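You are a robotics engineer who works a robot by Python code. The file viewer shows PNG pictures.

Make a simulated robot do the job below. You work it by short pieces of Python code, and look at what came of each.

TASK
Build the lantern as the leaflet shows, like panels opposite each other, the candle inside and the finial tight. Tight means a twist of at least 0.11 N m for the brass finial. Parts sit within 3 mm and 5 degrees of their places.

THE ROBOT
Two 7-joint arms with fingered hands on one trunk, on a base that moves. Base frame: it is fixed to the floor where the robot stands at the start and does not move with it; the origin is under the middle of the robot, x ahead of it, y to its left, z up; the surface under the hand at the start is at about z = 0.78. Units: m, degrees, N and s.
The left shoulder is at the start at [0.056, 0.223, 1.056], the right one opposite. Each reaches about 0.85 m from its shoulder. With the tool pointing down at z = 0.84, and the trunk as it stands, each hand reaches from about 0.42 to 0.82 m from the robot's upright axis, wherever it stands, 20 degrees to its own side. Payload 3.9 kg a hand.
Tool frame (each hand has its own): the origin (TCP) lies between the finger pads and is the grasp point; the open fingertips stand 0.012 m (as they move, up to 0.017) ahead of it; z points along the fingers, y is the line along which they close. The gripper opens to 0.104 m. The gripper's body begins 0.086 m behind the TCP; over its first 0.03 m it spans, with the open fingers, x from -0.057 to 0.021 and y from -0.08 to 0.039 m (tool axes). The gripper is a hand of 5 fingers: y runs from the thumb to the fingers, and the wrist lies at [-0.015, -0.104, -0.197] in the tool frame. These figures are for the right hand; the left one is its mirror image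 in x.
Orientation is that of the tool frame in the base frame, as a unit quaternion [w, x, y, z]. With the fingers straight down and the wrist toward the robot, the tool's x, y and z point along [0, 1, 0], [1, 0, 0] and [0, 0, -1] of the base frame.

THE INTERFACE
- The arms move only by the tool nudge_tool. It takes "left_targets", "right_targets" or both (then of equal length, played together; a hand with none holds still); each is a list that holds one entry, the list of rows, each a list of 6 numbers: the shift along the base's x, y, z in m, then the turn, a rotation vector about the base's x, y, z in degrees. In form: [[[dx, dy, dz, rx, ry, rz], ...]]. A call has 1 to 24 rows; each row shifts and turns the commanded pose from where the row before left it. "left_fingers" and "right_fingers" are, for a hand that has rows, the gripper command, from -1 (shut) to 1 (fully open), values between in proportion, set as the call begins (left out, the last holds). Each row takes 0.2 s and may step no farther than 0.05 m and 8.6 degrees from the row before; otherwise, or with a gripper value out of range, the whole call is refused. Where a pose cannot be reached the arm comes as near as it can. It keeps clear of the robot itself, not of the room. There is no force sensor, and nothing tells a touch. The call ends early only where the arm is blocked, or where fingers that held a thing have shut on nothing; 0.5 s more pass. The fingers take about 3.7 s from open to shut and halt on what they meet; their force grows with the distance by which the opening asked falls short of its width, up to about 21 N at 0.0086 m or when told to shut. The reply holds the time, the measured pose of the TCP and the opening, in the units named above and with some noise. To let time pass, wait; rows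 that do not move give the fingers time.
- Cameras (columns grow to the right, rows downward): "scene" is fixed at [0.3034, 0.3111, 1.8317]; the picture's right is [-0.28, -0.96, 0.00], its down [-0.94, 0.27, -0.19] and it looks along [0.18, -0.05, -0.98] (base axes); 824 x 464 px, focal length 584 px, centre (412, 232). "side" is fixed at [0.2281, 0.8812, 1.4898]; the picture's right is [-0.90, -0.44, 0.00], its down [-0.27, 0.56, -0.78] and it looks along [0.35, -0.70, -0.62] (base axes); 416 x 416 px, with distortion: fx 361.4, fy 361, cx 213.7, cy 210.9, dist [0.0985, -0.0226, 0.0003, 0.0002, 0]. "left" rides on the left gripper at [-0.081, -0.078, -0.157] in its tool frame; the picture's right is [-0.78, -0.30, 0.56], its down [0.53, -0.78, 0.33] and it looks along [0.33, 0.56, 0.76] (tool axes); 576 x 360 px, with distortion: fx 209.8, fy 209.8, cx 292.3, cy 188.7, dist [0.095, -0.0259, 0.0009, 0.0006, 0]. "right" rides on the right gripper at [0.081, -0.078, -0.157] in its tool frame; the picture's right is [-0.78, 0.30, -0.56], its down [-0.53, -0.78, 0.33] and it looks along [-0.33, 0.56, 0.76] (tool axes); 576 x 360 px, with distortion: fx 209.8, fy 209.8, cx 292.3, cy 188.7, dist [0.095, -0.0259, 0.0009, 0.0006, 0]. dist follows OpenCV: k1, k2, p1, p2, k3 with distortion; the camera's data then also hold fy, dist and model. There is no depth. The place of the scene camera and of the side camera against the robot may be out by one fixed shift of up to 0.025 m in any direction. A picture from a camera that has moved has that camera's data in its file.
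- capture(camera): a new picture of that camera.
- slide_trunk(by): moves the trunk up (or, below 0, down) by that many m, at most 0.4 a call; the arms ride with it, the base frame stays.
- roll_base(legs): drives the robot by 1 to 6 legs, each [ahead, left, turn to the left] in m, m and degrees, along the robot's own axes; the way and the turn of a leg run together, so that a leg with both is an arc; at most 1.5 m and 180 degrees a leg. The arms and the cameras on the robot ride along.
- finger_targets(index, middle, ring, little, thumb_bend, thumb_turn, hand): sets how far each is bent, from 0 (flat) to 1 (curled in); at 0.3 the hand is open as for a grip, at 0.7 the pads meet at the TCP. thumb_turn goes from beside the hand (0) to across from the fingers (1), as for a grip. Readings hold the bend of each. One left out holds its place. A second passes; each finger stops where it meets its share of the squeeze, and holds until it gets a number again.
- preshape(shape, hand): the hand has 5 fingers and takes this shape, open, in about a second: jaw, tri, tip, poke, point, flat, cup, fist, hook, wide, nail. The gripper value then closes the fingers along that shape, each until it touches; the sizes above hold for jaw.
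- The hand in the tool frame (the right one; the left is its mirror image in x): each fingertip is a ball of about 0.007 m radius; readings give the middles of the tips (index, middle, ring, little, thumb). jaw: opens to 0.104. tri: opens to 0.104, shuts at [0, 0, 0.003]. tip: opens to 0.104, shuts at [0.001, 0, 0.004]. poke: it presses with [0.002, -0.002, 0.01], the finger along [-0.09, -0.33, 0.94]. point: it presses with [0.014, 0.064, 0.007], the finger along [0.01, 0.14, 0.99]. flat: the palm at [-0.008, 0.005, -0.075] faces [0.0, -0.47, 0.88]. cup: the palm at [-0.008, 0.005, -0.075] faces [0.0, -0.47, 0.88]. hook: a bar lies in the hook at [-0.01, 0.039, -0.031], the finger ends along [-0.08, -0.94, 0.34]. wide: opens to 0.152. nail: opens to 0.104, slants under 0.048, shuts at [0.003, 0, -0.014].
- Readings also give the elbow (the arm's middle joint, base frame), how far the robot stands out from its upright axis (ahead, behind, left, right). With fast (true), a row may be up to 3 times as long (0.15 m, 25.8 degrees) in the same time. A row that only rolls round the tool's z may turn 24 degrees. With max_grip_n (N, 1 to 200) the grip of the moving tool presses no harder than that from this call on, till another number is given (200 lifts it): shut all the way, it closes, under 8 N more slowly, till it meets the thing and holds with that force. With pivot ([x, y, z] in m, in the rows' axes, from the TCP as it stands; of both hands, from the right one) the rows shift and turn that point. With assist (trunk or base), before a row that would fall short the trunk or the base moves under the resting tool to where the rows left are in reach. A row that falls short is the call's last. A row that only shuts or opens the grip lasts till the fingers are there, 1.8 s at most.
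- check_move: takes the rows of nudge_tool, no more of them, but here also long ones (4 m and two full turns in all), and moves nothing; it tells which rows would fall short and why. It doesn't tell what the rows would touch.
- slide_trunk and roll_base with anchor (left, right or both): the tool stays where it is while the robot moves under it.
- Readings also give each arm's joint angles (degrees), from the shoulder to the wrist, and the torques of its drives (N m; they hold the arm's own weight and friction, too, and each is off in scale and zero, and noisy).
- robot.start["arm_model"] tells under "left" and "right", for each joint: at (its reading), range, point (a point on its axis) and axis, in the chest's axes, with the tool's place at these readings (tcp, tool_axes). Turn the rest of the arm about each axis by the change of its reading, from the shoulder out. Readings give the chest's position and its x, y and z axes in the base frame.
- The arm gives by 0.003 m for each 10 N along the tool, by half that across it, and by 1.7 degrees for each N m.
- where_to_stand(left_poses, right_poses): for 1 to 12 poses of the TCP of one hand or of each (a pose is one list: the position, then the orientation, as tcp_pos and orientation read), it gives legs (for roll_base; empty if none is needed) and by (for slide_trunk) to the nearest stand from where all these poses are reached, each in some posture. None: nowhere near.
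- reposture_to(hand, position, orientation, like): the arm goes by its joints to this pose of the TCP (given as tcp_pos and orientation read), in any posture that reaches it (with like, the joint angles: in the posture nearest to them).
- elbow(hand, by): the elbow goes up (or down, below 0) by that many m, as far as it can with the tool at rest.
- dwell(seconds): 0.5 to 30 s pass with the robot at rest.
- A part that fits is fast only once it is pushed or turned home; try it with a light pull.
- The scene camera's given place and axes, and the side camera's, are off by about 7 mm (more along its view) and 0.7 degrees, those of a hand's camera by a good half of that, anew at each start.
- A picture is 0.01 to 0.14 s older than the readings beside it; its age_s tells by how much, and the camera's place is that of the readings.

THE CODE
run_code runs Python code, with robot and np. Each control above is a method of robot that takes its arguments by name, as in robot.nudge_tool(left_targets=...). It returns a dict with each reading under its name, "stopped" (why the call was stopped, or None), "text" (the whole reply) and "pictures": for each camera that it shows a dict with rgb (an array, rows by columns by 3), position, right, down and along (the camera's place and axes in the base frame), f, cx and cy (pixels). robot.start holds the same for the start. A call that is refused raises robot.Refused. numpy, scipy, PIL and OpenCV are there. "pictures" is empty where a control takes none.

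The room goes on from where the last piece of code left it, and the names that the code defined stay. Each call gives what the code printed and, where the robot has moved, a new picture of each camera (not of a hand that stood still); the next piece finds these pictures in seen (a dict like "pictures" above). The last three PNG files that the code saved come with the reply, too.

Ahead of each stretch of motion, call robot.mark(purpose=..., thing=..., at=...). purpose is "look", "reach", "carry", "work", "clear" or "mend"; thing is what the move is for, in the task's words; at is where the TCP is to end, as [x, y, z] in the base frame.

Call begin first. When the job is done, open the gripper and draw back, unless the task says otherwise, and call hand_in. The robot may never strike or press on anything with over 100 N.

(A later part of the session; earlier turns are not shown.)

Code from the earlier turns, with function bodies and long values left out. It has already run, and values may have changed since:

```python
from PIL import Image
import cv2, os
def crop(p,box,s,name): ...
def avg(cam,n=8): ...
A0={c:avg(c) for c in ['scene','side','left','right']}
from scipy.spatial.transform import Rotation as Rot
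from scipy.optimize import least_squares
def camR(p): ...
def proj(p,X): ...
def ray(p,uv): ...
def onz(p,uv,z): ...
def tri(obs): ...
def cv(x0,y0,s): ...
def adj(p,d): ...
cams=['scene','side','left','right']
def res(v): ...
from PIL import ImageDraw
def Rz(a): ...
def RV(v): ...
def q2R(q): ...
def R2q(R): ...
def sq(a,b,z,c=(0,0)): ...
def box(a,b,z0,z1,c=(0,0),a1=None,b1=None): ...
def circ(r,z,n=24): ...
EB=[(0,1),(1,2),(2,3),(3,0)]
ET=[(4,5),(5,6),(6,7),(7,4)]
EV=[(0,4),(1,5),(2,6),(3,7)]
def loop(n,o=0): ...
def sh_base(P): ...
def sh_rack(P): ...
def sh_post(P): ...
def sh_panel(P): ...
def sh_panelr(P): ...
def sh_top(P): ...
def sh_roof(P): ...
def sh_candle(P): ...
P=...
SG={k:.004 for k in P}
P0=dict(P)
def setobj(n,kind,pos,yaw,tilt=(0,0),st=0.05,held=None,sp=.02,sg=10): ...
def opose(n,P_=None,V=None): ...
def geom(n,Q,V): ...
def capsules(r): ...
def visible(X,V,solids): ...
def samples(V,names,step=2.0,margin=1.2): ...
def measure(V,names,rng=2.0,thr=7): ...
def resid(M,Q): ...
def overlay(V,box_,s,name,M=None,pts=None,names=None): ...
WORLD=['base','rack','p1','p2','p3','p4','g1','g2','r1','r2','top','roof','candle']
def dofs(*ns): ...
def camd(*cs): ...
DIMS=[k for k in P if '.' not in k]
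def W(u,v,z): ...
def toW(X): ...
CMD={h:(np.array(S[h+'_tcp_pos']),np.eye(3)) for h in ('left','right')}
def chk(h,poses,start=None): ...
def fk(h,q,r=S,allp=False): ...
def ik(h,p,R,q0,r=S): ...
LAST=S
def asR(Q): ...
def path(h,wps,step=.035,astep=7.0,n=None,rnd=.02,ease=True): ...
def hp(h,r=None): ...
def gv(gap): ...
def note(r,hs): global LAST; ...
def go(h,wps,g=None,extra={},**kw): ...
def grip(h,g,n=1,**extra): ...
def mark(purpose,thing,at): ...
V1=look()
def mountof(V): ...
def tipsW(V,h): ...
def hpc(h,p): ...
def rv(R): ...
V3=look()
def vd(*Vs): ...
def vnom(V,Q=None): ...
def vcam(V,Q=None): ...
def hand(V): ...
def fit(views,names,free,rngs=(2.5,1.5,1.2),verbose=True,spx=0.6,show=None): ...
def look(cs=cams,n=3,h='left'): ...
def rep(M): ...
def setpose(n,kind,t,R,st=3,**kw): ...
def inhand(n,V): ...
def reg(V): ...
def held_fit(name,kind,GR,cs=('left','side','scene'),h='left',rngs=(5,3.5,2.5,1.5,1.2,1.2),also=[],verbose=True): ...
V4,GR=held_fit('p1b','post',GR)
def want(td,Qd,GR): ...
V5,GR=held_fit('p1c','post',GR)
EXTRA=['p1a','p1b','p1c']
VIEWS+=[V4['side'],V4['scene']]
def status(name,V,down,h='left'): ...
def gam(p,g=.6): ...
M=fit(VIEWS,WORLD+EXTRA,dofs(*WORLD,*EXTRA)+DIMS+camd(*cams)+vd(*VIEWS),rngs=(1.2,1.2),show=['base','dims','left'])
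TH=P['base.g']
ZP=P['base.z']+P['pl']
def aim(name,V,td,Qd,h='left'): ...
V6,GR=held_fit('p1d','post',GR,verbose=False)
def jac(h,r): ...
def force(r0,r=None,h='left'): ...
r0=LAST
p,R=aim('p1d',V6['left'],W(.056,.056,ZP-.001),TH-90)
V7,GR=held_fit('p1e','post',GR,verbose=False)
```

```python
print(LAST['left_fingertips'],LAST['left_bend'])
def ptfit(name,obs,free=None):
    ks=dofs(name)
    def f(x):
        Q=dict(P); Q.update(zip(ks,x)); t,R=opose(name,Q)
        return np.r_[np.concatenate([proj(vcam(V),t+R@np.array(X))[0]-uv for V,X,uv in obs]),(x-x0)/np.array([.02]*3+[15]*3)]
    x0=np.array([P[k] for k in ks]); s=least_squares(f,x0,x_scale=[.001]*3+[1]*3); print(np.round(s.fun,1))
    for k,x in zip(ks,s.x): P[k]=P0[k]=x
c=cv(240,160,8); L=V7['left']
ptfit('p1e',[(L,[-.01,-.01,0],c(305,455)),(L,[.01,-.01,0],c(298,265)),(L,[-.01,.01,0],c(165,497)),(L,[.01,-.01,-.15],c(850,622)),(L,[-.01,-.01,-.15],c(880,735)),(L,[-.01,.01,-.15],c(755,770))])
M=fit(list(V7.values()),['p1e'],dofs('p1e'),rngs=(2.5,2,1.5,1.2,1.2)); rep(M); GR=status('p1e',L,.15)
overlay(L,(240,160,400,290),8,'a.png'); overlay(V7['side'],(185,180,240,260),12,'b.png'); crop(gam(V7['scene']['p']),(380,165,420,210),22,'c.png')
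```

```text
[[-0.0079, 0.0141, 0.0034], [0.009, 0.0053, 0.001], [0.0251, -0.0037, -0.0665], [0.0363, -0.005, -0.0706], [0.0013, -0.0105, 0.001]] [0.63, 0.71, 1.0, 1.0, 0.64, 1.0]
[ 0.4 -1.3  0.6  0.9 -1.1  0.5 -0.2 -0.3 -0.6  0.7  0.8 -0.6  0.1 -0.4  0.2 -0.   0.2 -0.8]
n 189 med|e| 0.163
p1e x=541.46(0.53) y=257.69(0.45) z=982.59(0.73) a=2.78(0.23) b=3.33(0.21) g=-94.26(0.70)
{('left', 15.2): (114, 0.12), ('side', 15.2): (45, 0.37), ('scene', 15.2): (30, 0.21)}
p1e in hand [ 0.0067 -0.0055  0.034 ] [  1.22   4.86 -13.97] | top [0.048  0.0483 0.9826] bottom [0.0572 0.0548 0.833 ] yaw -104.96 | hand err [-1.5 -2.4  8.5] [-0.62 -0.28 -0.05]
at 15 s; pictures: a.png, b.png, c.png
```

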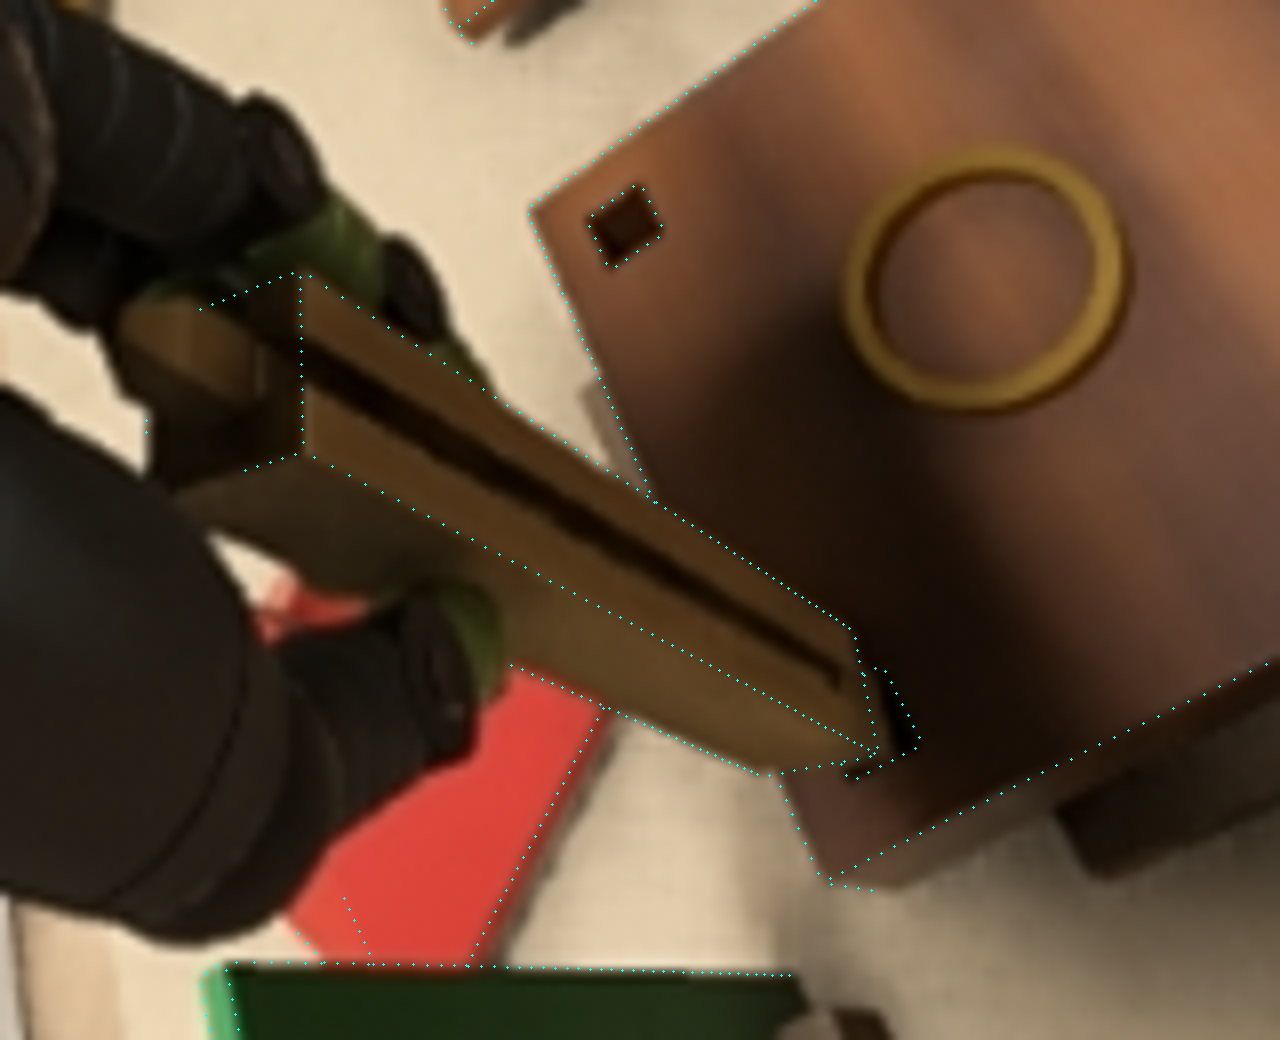

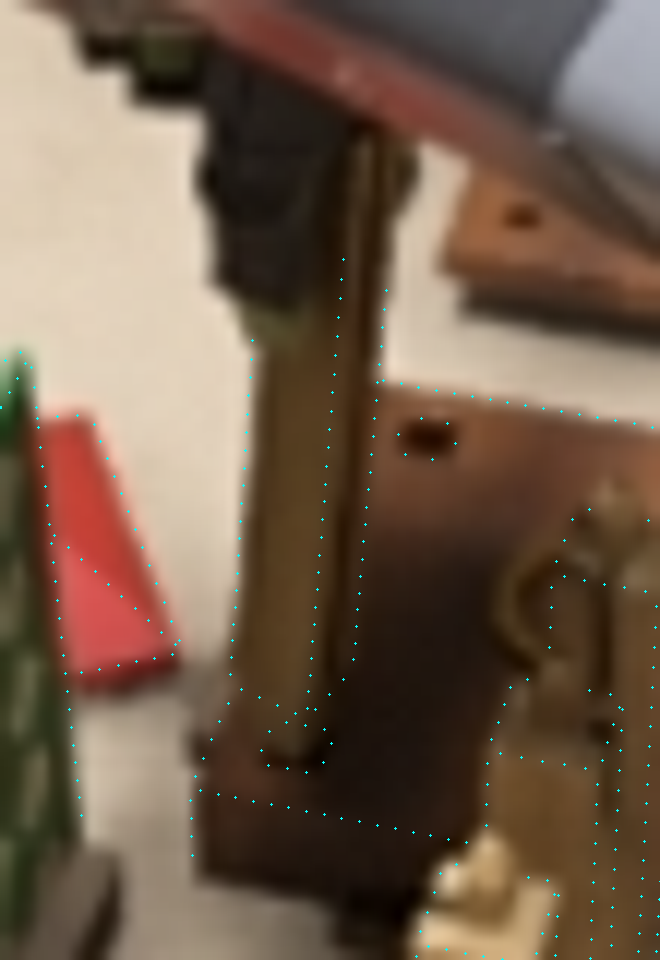

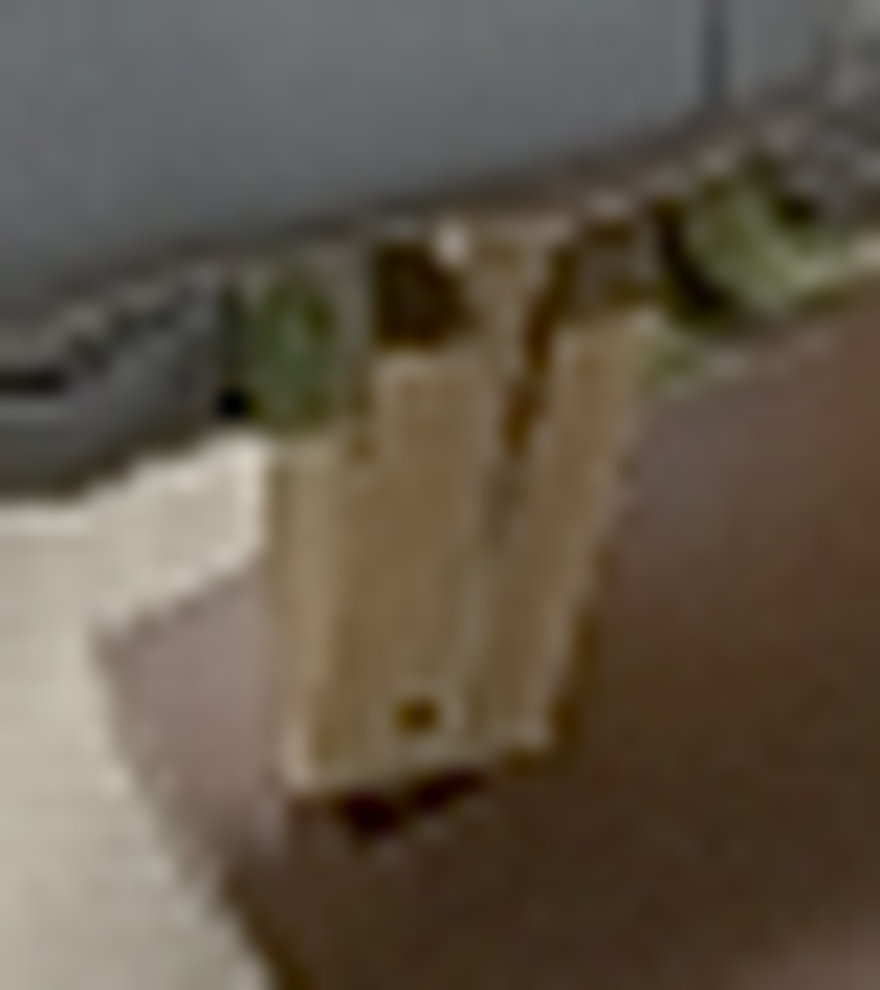

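```python
L['p'].update({k:v for k,v in avg('left',16).items() if k in('rgb','fl')})
def zoom(V,X,half,s,name=None,lines=[],g=.6,stretch=True,pts=[]):
    cam=vcam(V); u=proj(cam,np.array(X))[0]; x0,y0=int(u[0]-half),int(u[1]-half); a=V['p'].get('fl',V['p']['rgb']).astype(np.float32)
    a=np.pad(a,((200,200),(200,200),(0,0)))[y0+200:y0+200+2*half,x0+200:x0+200+2*half]; a=(a/255)**g
    if stretch: lo,hi=np.percentile(a,[.5,99.5]); a=(a-lo)/(hi-lo)
    a=cv2.resize(a,None,fx=s,fy=s,interpolation=cv2.INTER_CUBIC); im=Image.fromarray((np.clip(a,0,1)*255).astype(np.uint8)); d=ImageDraw.Draw(im)
    for A,B,col in lines:
        q=(proj(cam,np.linspace(A,B,8))-[x0,y0])*s; d.line([tuple(z) for z in q],fill=col)
    for A in pts:
        x,y=(proj(cam,np.array(A))[0]-[x0,y0])*s; d.ellipse([x-2,y-2,x+2,y+2],fill='magenta')
    if name: im.save(name)
    return im
def wire(v,E,name,col):
    t,Q=opose(name); v=v@Q.T+t; return [(v[i],v[j],col) for i,j in E]
def mont(ims,name,nc=3):
    w=max(i.width for i in ims); h=max(i.height for i in ims); nr=(len(ims)+nc-1)//nc; o=Image.new('RGB',(w*min(nc,len(ims)),h*nr))
    for k,i in enumerate(ims): o.paste(i,(k%nc*w,k//nc*h))
    o.save(name)
def tl_(n): return wire(box(.02,.02,-.15,-.12),EB+EV,n,'cyan')+wire(box(.0135,.0135,-.17,-.15),EB+EV,n,'red')+wire(sq(.0142,.0142,0,(.056,.056)),EB,'base','lime')
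def bot(n,d=.16): t,Q=opose(n); return t+Q@[0,0,-d]
ims=[zoom(V7[c],bot('p1e'),12,20) for c in ('left','side','scene')]+[zoom(V7[c],bot('p1e'),12,20,lines=tl_('p1e')) for c in ('left','side','scene')]; mont(ims,'a.png')
X=[(V4,'p1b'),(V5,'p1c'),(V6,'p1d')]
mont([zoom(V['side'],bot(n),12,20) for V,n in X]+[zoom(V['side'],bot(n),12,20,lines=tl_(n)) for V,n in X],'b.png')
a=Image.fromarray(V1['left']['p']['rgb']).crop((215,10,290,90)).resize((750,800),Image.BICUBIC); b=Image.fromarray(A0['scene']['rgb']).crop((160,5,235,85)).resize((750,800),Image.BICUBIC); mont([a,b],'c.png')
```

```text
at 15 s; pictures: a.png, b.png, c.png
```

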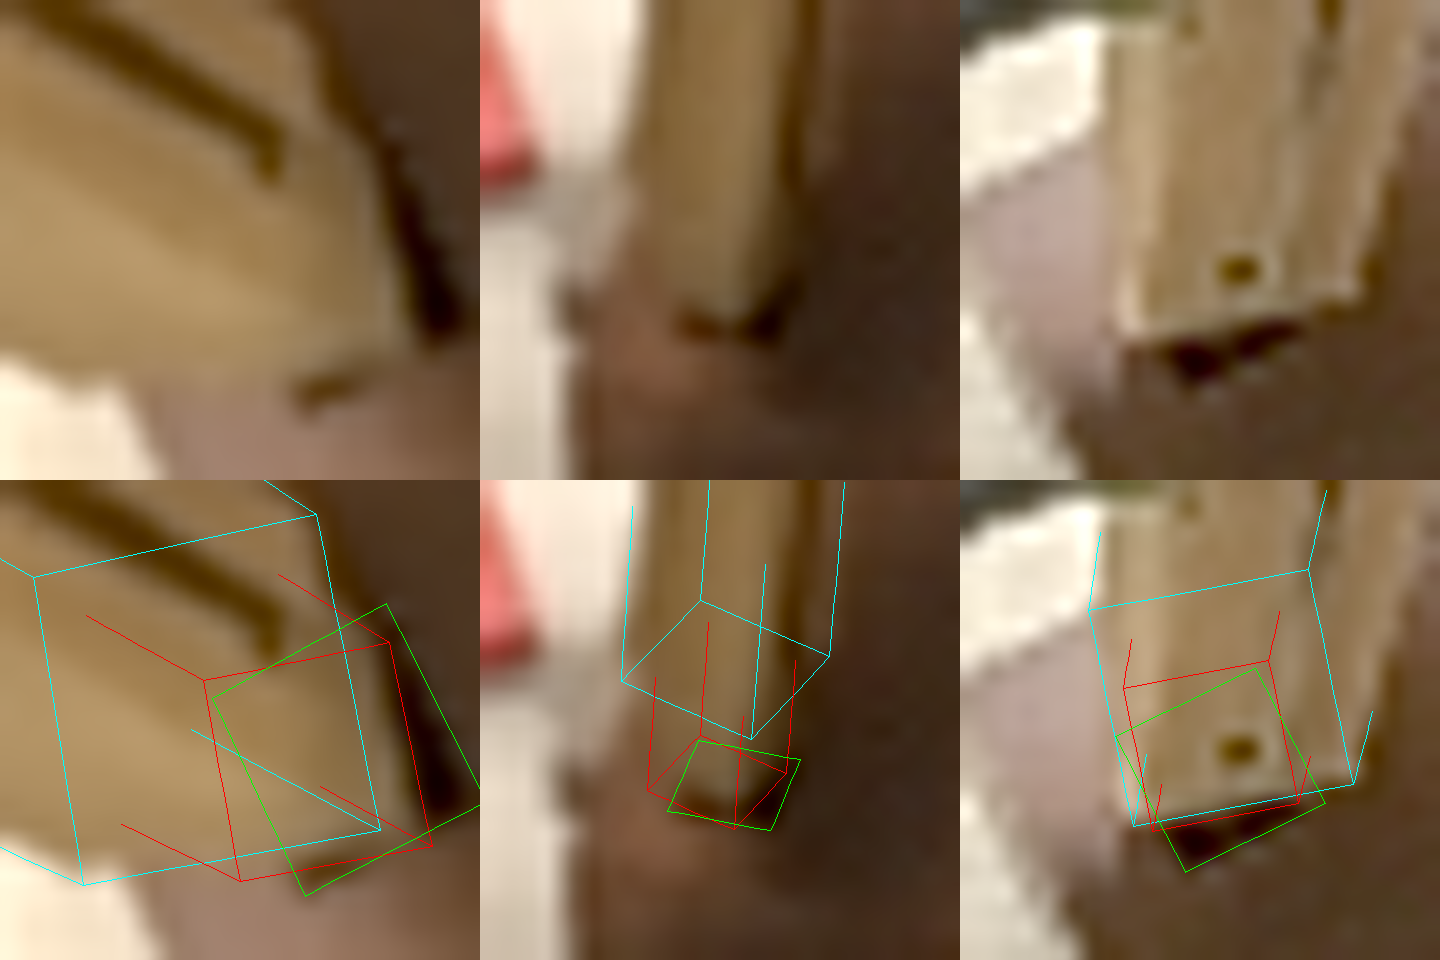

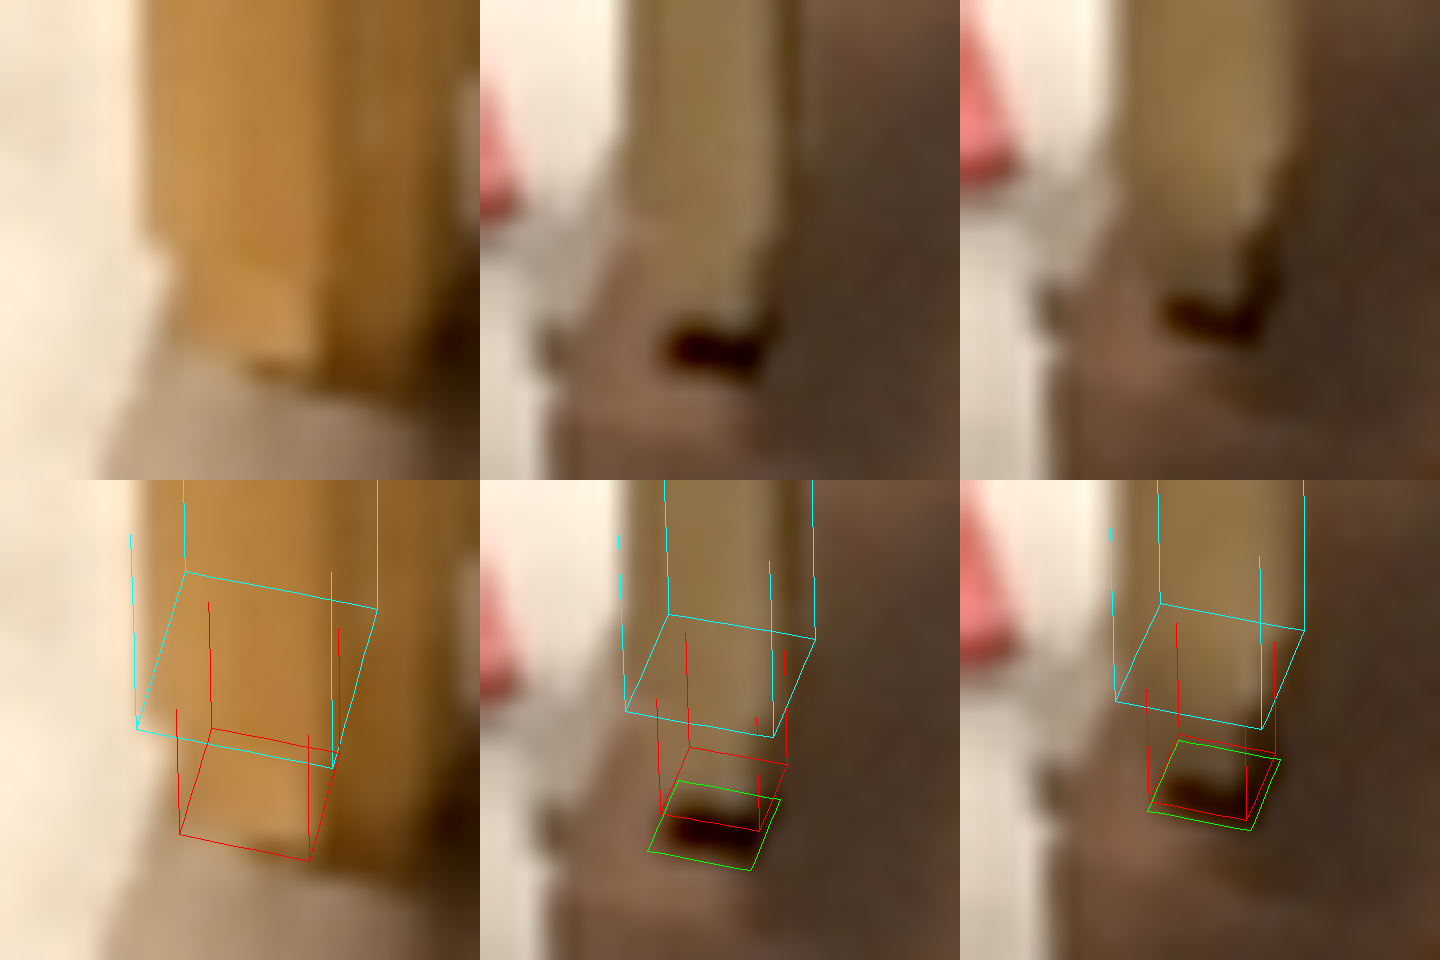

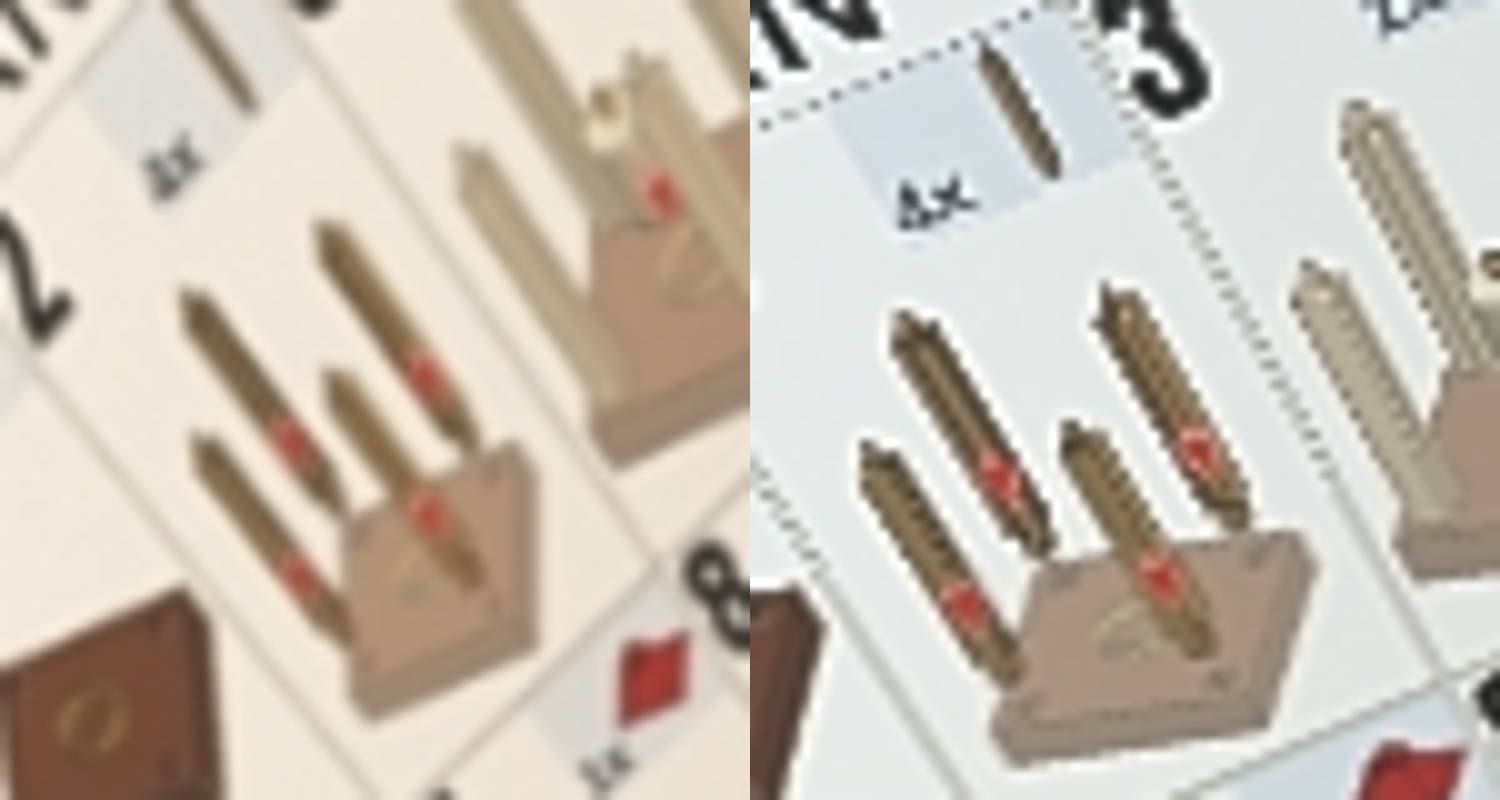

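```python
p=CMD['left'][0]+[0,0,.013]
mark('mend','post',p)
go('left',[(p,None)],n=3); force(r0)
V8,GR=held_fit('p1f','post',GR,verbose=False); status('p1f',V8['left'],.17); print(LAST['left_fingertips'])
overlay(V8['left'],(240,160,400,290),7,'b.png')
ims=[zoom(V8[c],bot('p1f'),12,20) for c in ('left','side','scene')]+[zoom(V8[c],bot('p1f'),12,20,lines=tl_('p1f')) for c in ('left','side','scene')]; mont(ims,'a.png')
```

```text
left t 16.1 W [0.054  0.0543 0.9547] err mm [-1.7 -2.1  1.7] deg [-0.13  0.04 -0.03] gap 0.0101 q [-48.1, 129.4, 54.9, 78.8, 146.4, -66.9, -68.5] tq [17.79, 5.03, 8.85, -2.2, 0.61, 0.24, 0.02]
 force [ 0.9 -0.8 -0.4] torque [ 0.14  0.21 -0.11]
{('left', 16.1): (118, 0.11), ('side', 16.1): (40, 0.25), ('scene', 16.1): (25, 0.08)}
 in hand [ 0.0066 -0.0067  0.0341] [  1.075    5.4316 -21.6598] | W [0.0471 0.0509 0.9887] [   5.6732    0.9208 -112.6022] | hand err [-1.4  0.2  1.6] [-0.23 -0.02 -0.06]
p1f in hand [ 0.0066 -0.0067  0.0341] [  1.07   5.43 -21.66] | top [0.0471 0.0509 0.9887] bottom [0.0577 0.0607 0.8193] yaw -112.68 | hand err [-1.4  0.2  1.6] [-0.23 -0.02 -0.06]
[[-0.0112, 0.015, 0.0042], [0.009, 0.0053, 0.001], [0.0251, -0.0037, -0.0665], [0.0363, -0.005, -0.0706], [0.0026, -0.0111, 0.0011]]
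at 16 s; pictures: scene, left, side, b.png, a.png
```

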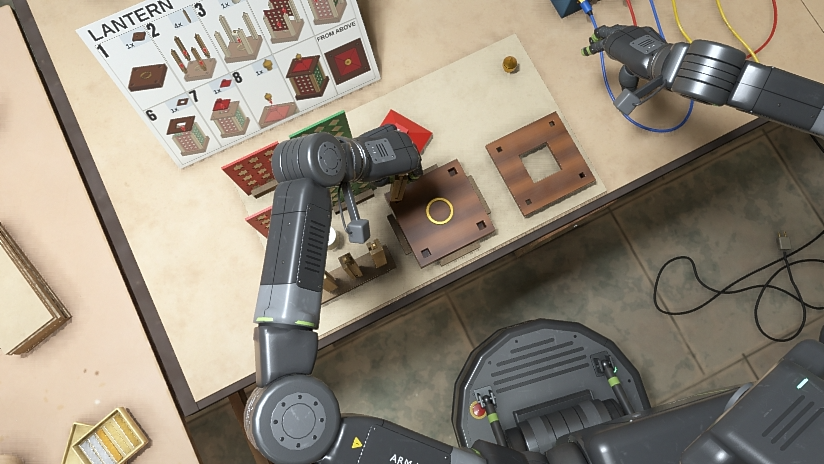

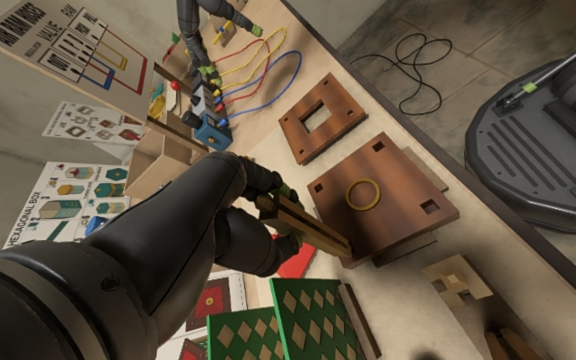

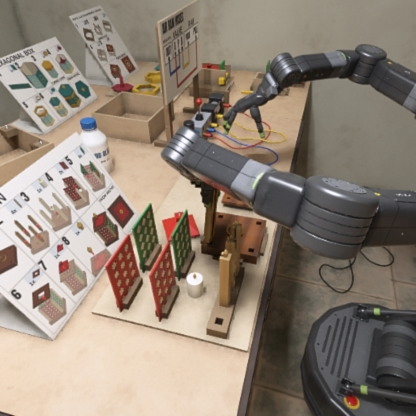

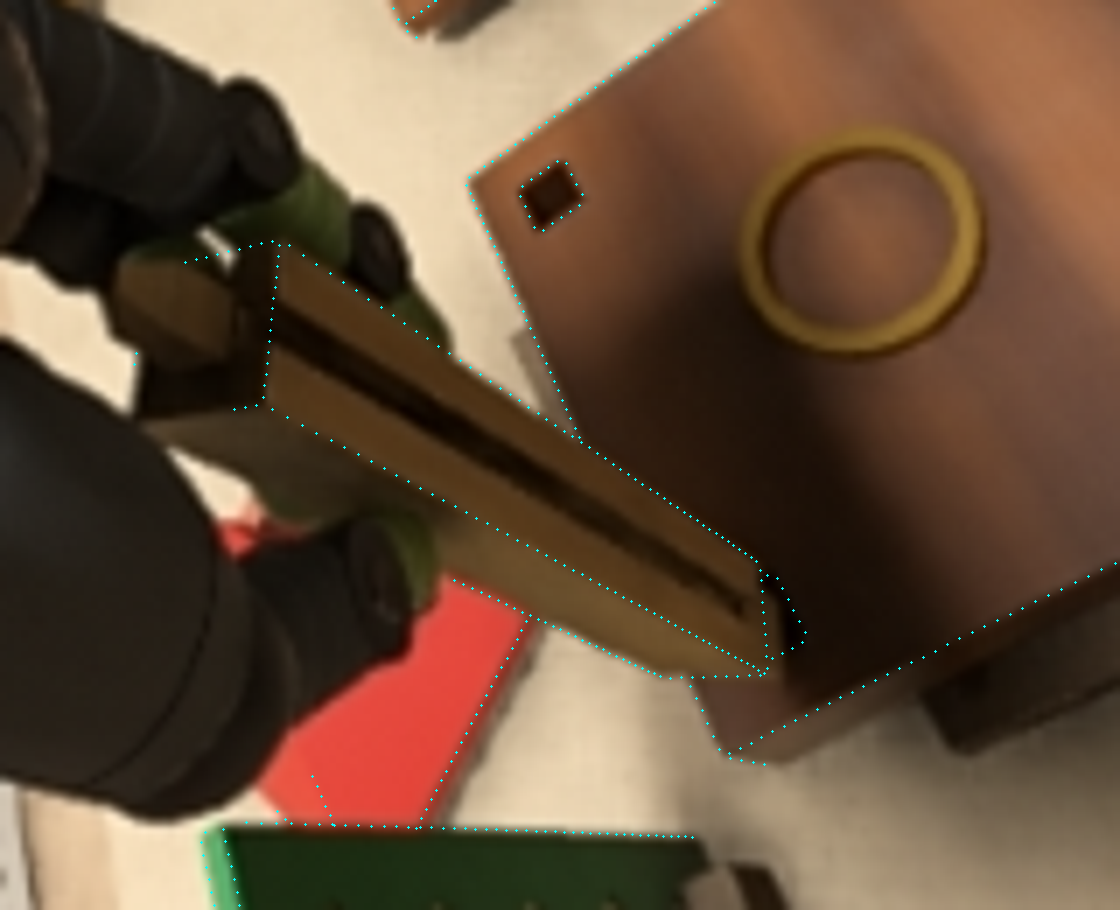

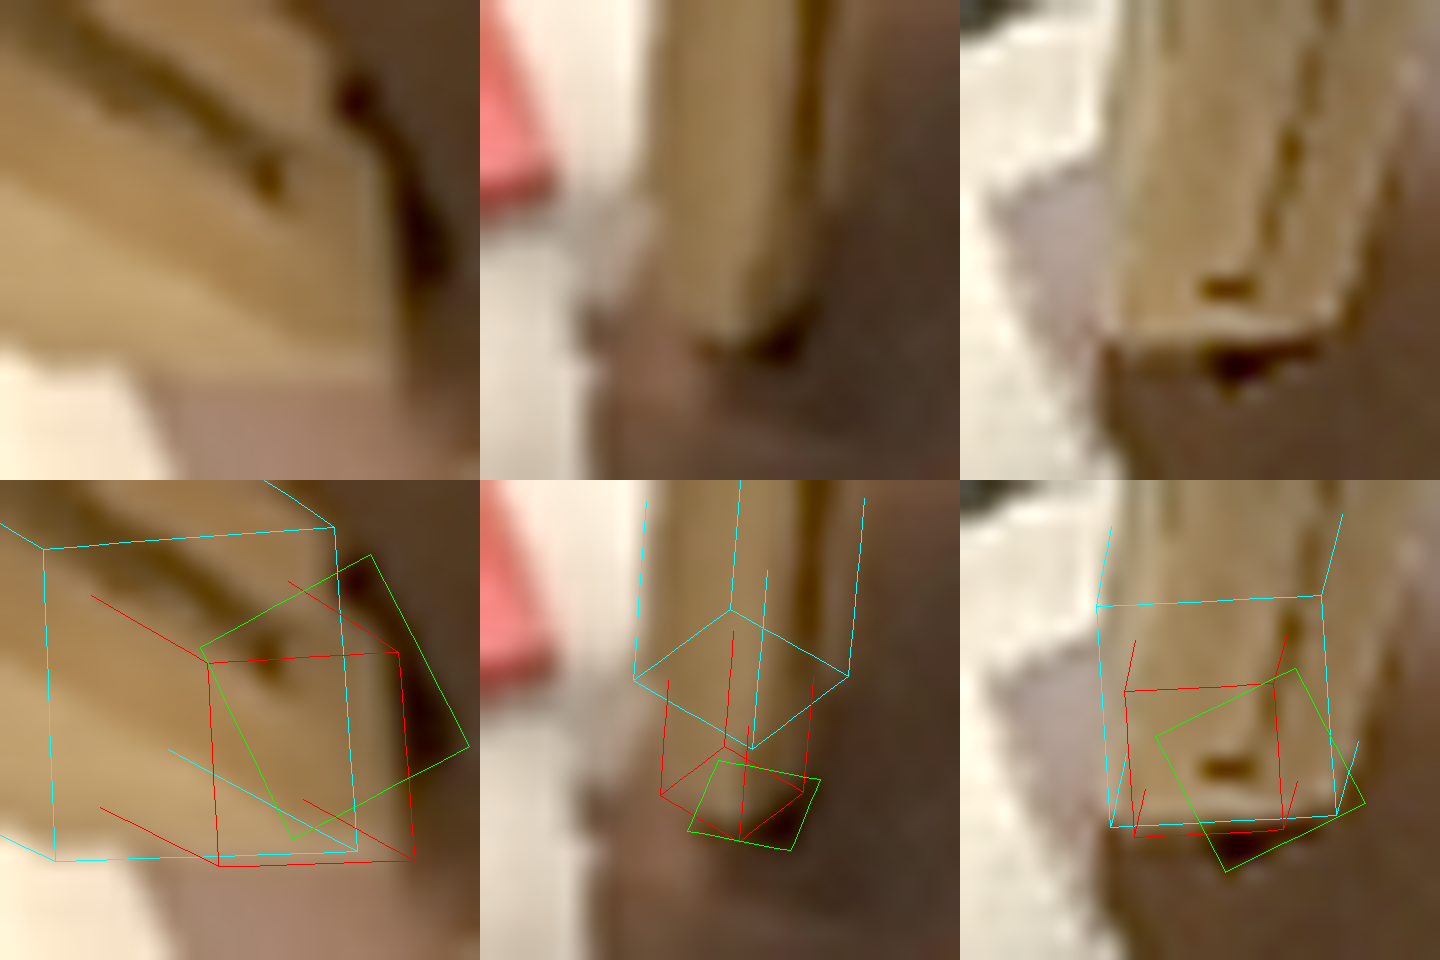

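```python
p,R=aim('p1f',V8['left'],W(.056,.056,ZP+.024),TH-90)
mark('mend','post',p)
go('left',[(p,R)],astep=8,extra=dict(max_grip_n=10))
V9,GR=held_fit('p1g','post',GR,verbose=False); status('p1g',V9['left'],.17); print(LAST['left_fingertips'])
overlay(V9['left'],(240,160,400,290),7,'b.png')
def z6(VV,n,ln,X=None,half=12,s=20,cs=('left','side','scene'),name='a.png'):
    X=bot(n) if X is None else X
    mont([zoom(VV[c],X,half,s) for c in cs]+[zoom(VV[c],X,half,s,lines=ln) for c in cs],name,nc=len(cs))
z6(V9,'p1g',tl_('p1g'))
```

```text
left t 17.4 W [0.0618 0.0595 0.9525] err mm [ 1.  -1.4  1.5] deg [-0.14 -0.01 -0.1 ] gap 0.0122 q [-42.3, 124.5, 48.6, 87.4, 142.0, -51.9, -46.5] tq [17.29, 5.62, 9.01, -2.29, 0.43, 0.5, 0.1]
{('left', 17.4): (114, 0.14), ('side', 17.4): (16, 0.18), ('scene', 17.4): (30, 0.18)}
 in hand [ 0.0046 -0.0051  0.033 ] [ -0.7596   3.7586 -14.07  ] | W [0.0578 0.0583 0.986 ] [ -2.9143  -0.0049 -82.4898] | hand err [-0.3  0.2  1.6] [-0.16 -0.07 -0.08]
p1g in hand [ 0.0046 -0.0051  0.033 ] [ -0.76   3.76 -14.07] | top [0.0578 0.0583 0.986 ] bottom [0.0526 0.0523 0.8162] yaw -82.51 | hand err [-0.3  0.2  1.6] [-0.16 -0.07 -0.08]
[[-0.0092, 0.0141, 0.0033], [0.0091, 0.0058, 0.002], [0.0251, -0.0037, -0.0665], [0.0363, -0.005, -0.0706], [-0.0016, -0.013, 0.0019]]
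at 17 s; pictures: scene, left, side, b.png, a.png
```

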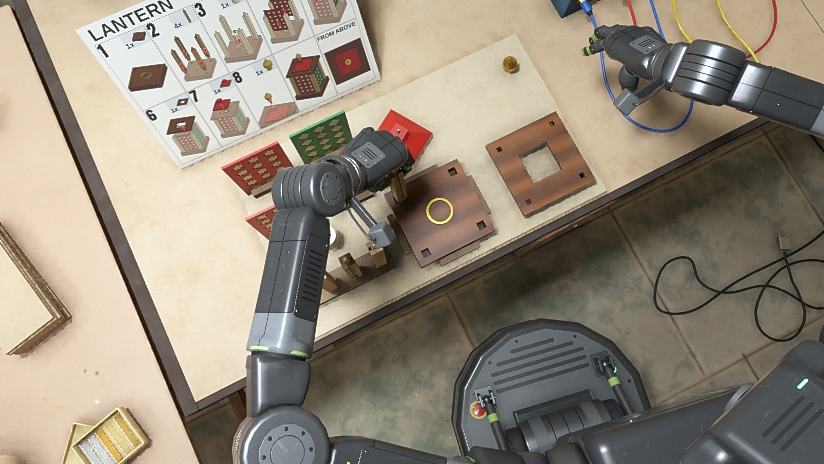

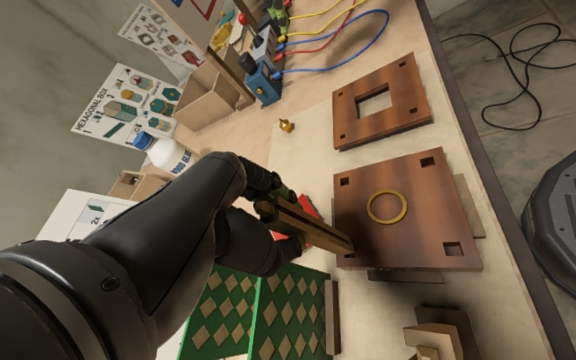

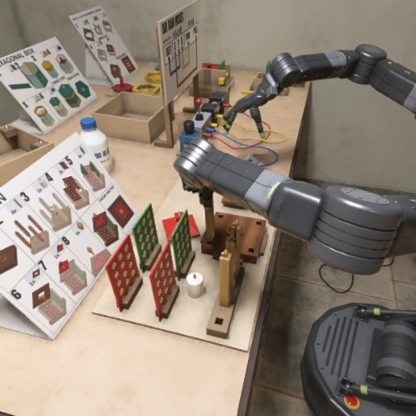

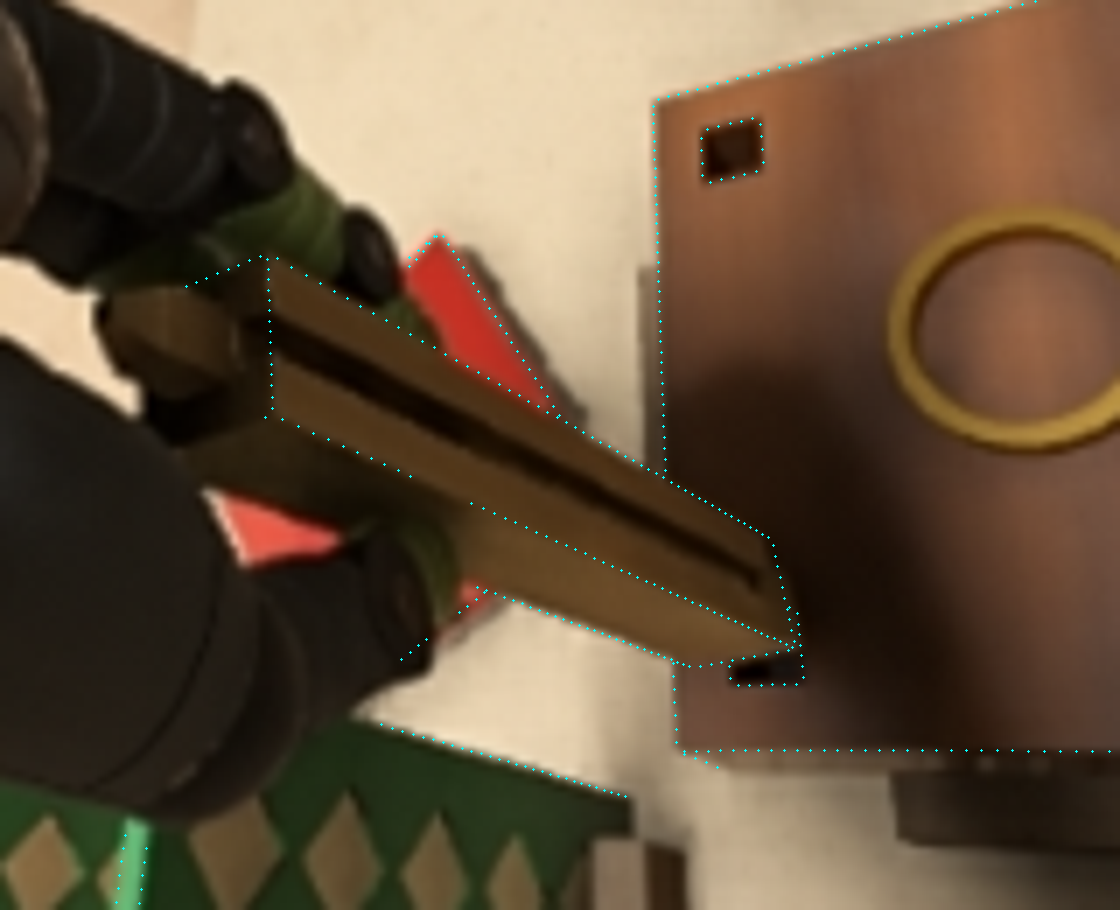

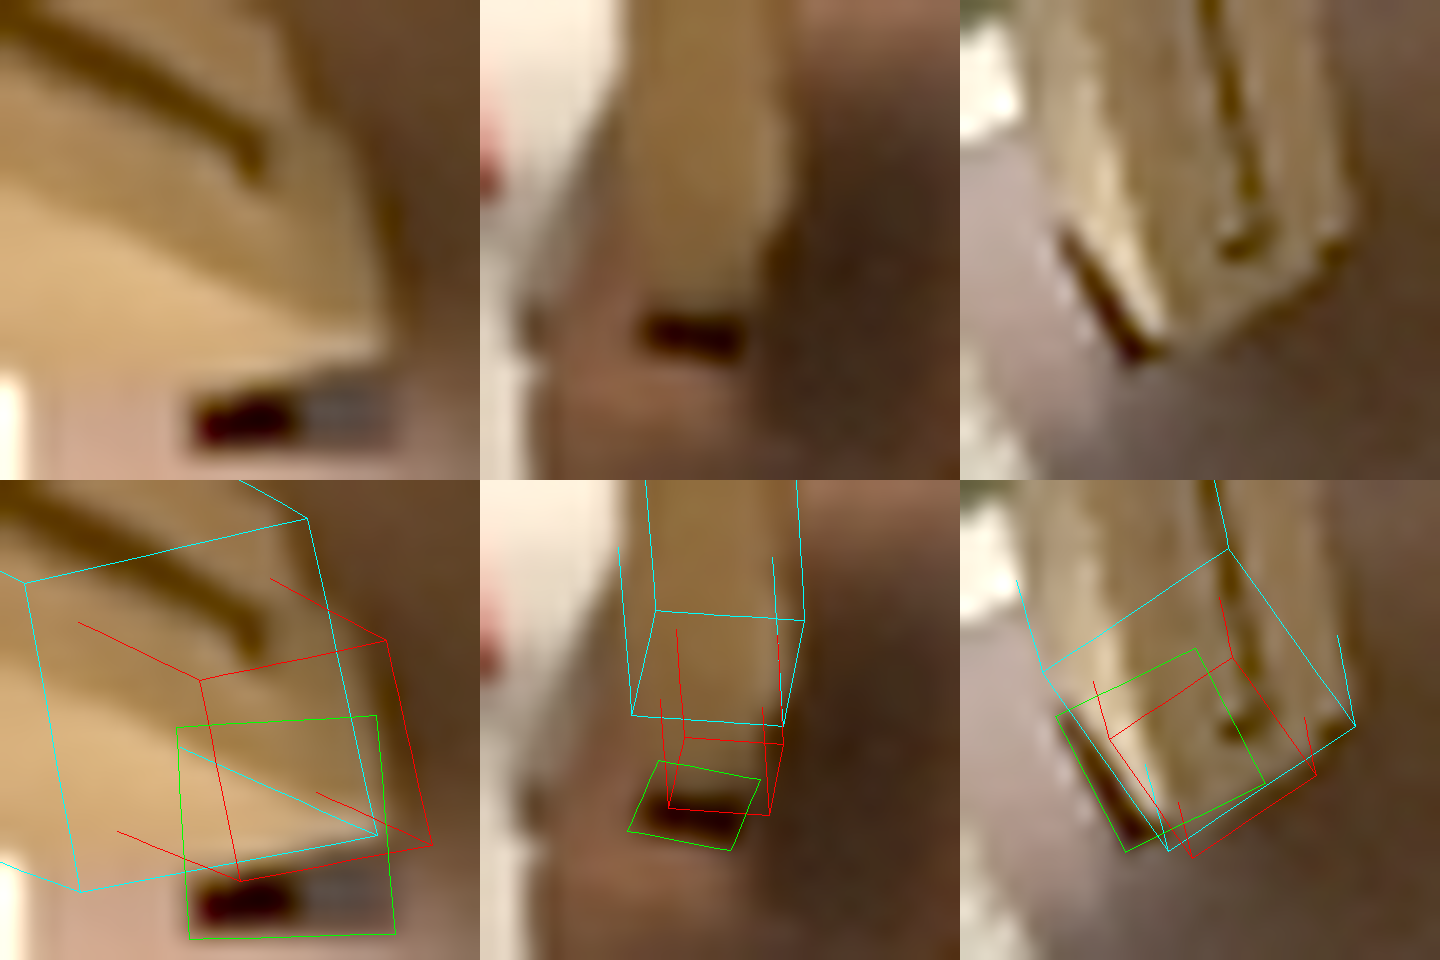

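```python
p,R=aim('p1g',V9['left'],W(.056,.056,ZP+.0225),TH-90)
go('left',[(p,R)],n=3)
V10,GR=held_fit('p1h','post',GR,verbose=False); status('p1h',V10['left'],.17); print(LAST['left_fingertips'])
def tl_(n,c=(.056,.056)): return wire(box(.02,.02,-.15,-.12),EB+EV,n,'cyan')+wire(box(.010,.010,-.17,-.163,a1=.0135,b1=.0135),EB+EV+ET,n,'red')+wire(sq(.0142,.0142,0,c),EB,'base','lime')
z6(V10,'p1h',tl_('p1h'))
```

```text
left t 18.4 W [0.0598 0.0584 0.9529] err mm [-0.9 -1.2  1.8] deg [-0.26 -0.14  0.1 ] gap 0.012 q [-44.2, 125.6, 50.9, 85.2, 142.9, -55.9, -54.0] tq [16.71, 5.09, 9.42, -2.51, 0.57, 0.33, -0.03]
{('left', 18.4): (106, 0.12), ('side', 18.4): (38, 0.16), ('scene', 18.4): (22, 0.18)}
 in hand [ 0.003  -0.005   0.0328] [ -0.7531   2.1429 -12.8252] | W [0.0553 0.0581 0.9854] [ -1.1862  -1.5362 -88.4767] | hand err [-0.8  0.6  1.5] [-0.29 -0.11  0.2 ]
p1h in hand [ 0.003  -0.005   0.0328] [ -0.75   2.14 -12.83] | top [0.0553 0.0581 0.9854] bottom [0.056  0.0529 0.8155] yaw -88.48 | hand err [-0.8  0.6  1.5] [-0.29 -0.11  0.2 ]
[[-0.0092, 0.0141, 0.0033], [0.0087, 0.0062, 0.0001], [0.0251, -0.0037, -0.0665], [0.0363, -0.005, -0.0706], [-0.0018, -0.0136, 0.003]]
at 18 s; pictures: scene, left, side, a.png
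```

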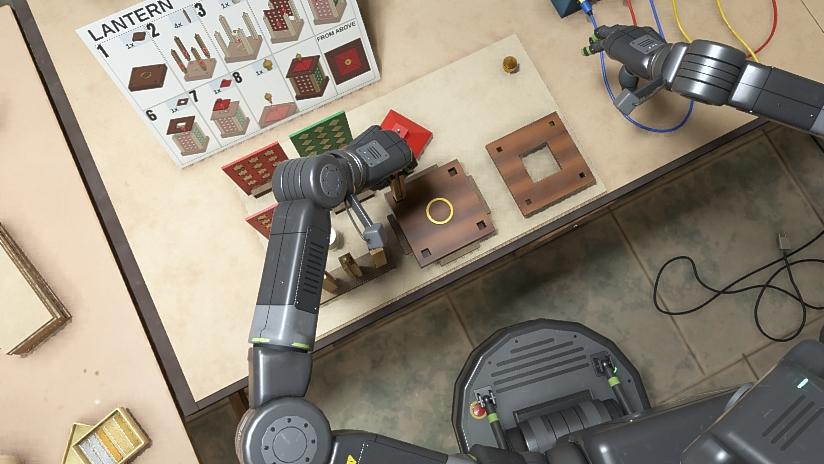

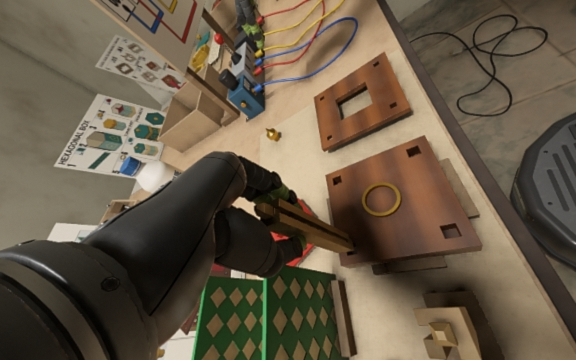

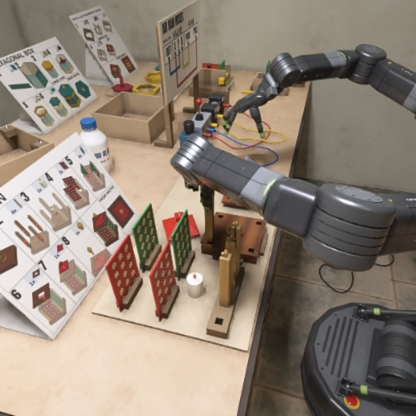

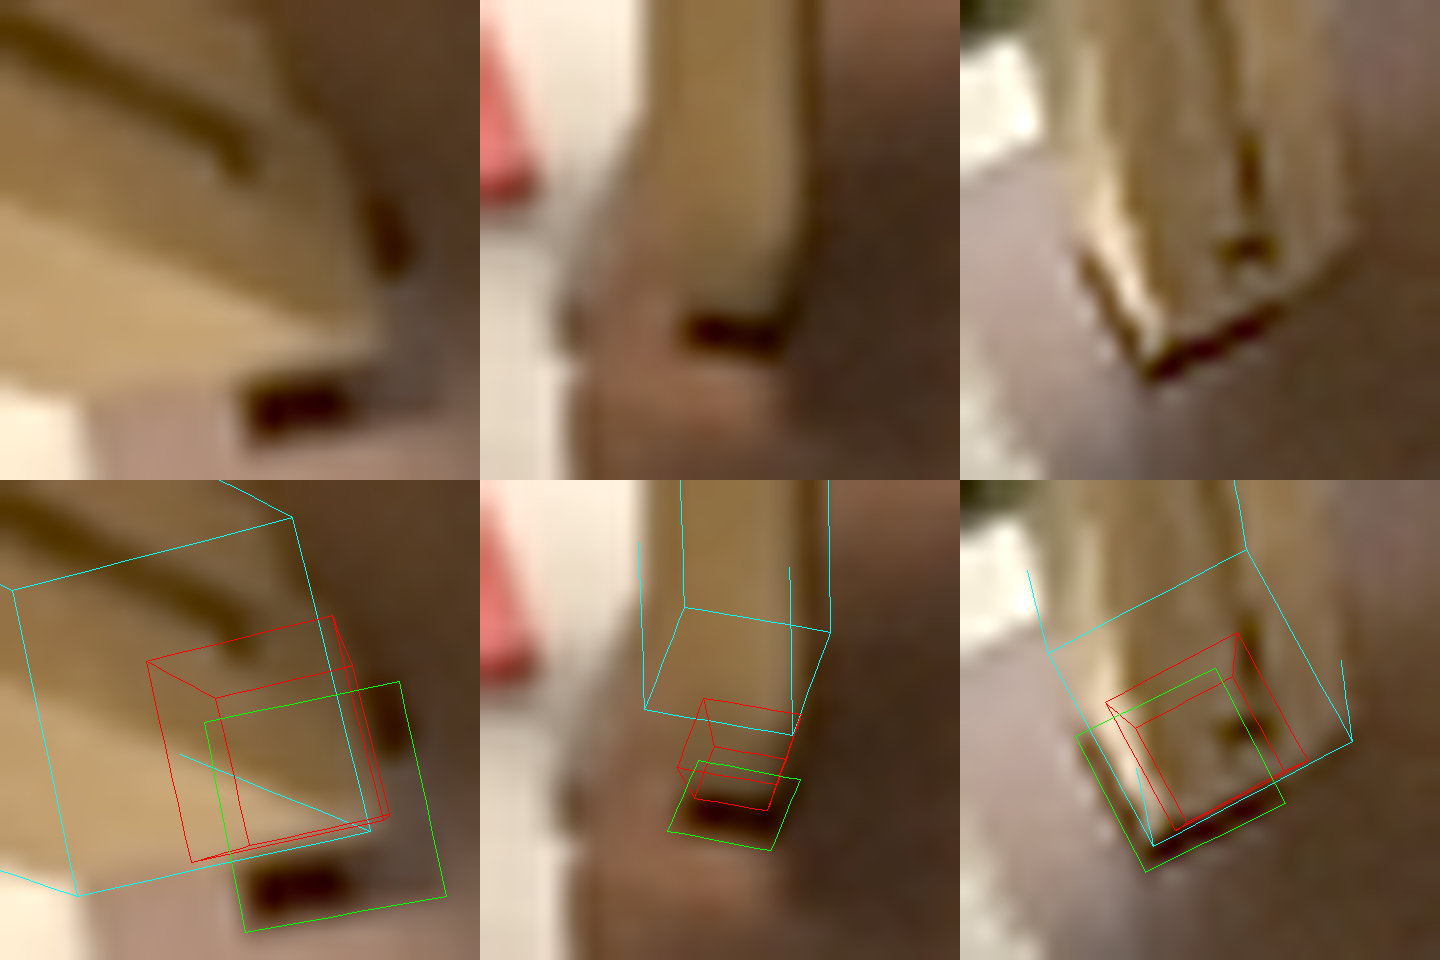

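```python
p,R=aim('p1h',V10['left'],W(.056,.056,ZP+.0225),TH-90)
go('left',[(p,R)],n=2)
V11,GR=held_fit('p1i','post',GR,verbose=False); status('p1i',V11['left'],.17); print(LAST['left_fingertips'])
z6(V11,'p1i',tl_('p1i'))
```

```text
left t 19.2 W [0.0605 0.0566 0.9522] err mm [-0.8 -1.7  0.6] deg [-0.25 -0.24 -0.02] gap 0.0121 q [-44.4, 127.3, 51.1, 84.0, 142.7, -57.7, -54.8] tq [17.83, 5.0, 8.93, -2.18, 0.5, 0.29, 0.08]
{('left', 19.2): (103, 0.12), ('side', 19.2): (38, 0.2), ('scene', 19.2): (25, 0.12)}
 in hand [ 0.002  -0.0052  0.0336] [ -0.9032   1.3794 -11.9328] | W [0.0556 0.0563 0.9863] [ -0.6152  -0.3965 -89.3867] | hand err [-0.8  0.   1.1] [-0.16 -0.04 -0.08]
p1i in hand [ 0.002  -0.0052  0.0336] [ -0.9    1.38 -11.93] | top [0.0556 0.0563 0.9863] bottom [0.0552 0.0543 0.8163] yaw -89.39 | hand err [-0.8  0.   1.1] [-0.16 -0.04 -0.08]
[[-0.0092, 0.0141, 0.0033], [0.0087, 0.0062, 0.0001], [0.0251, -0.0037, -0.0665], [0.0363, -0.005, -0.0706], [-0.0018, -0.0136, 0.003]]
at 19 s; pictures: scene, side, a.png
```

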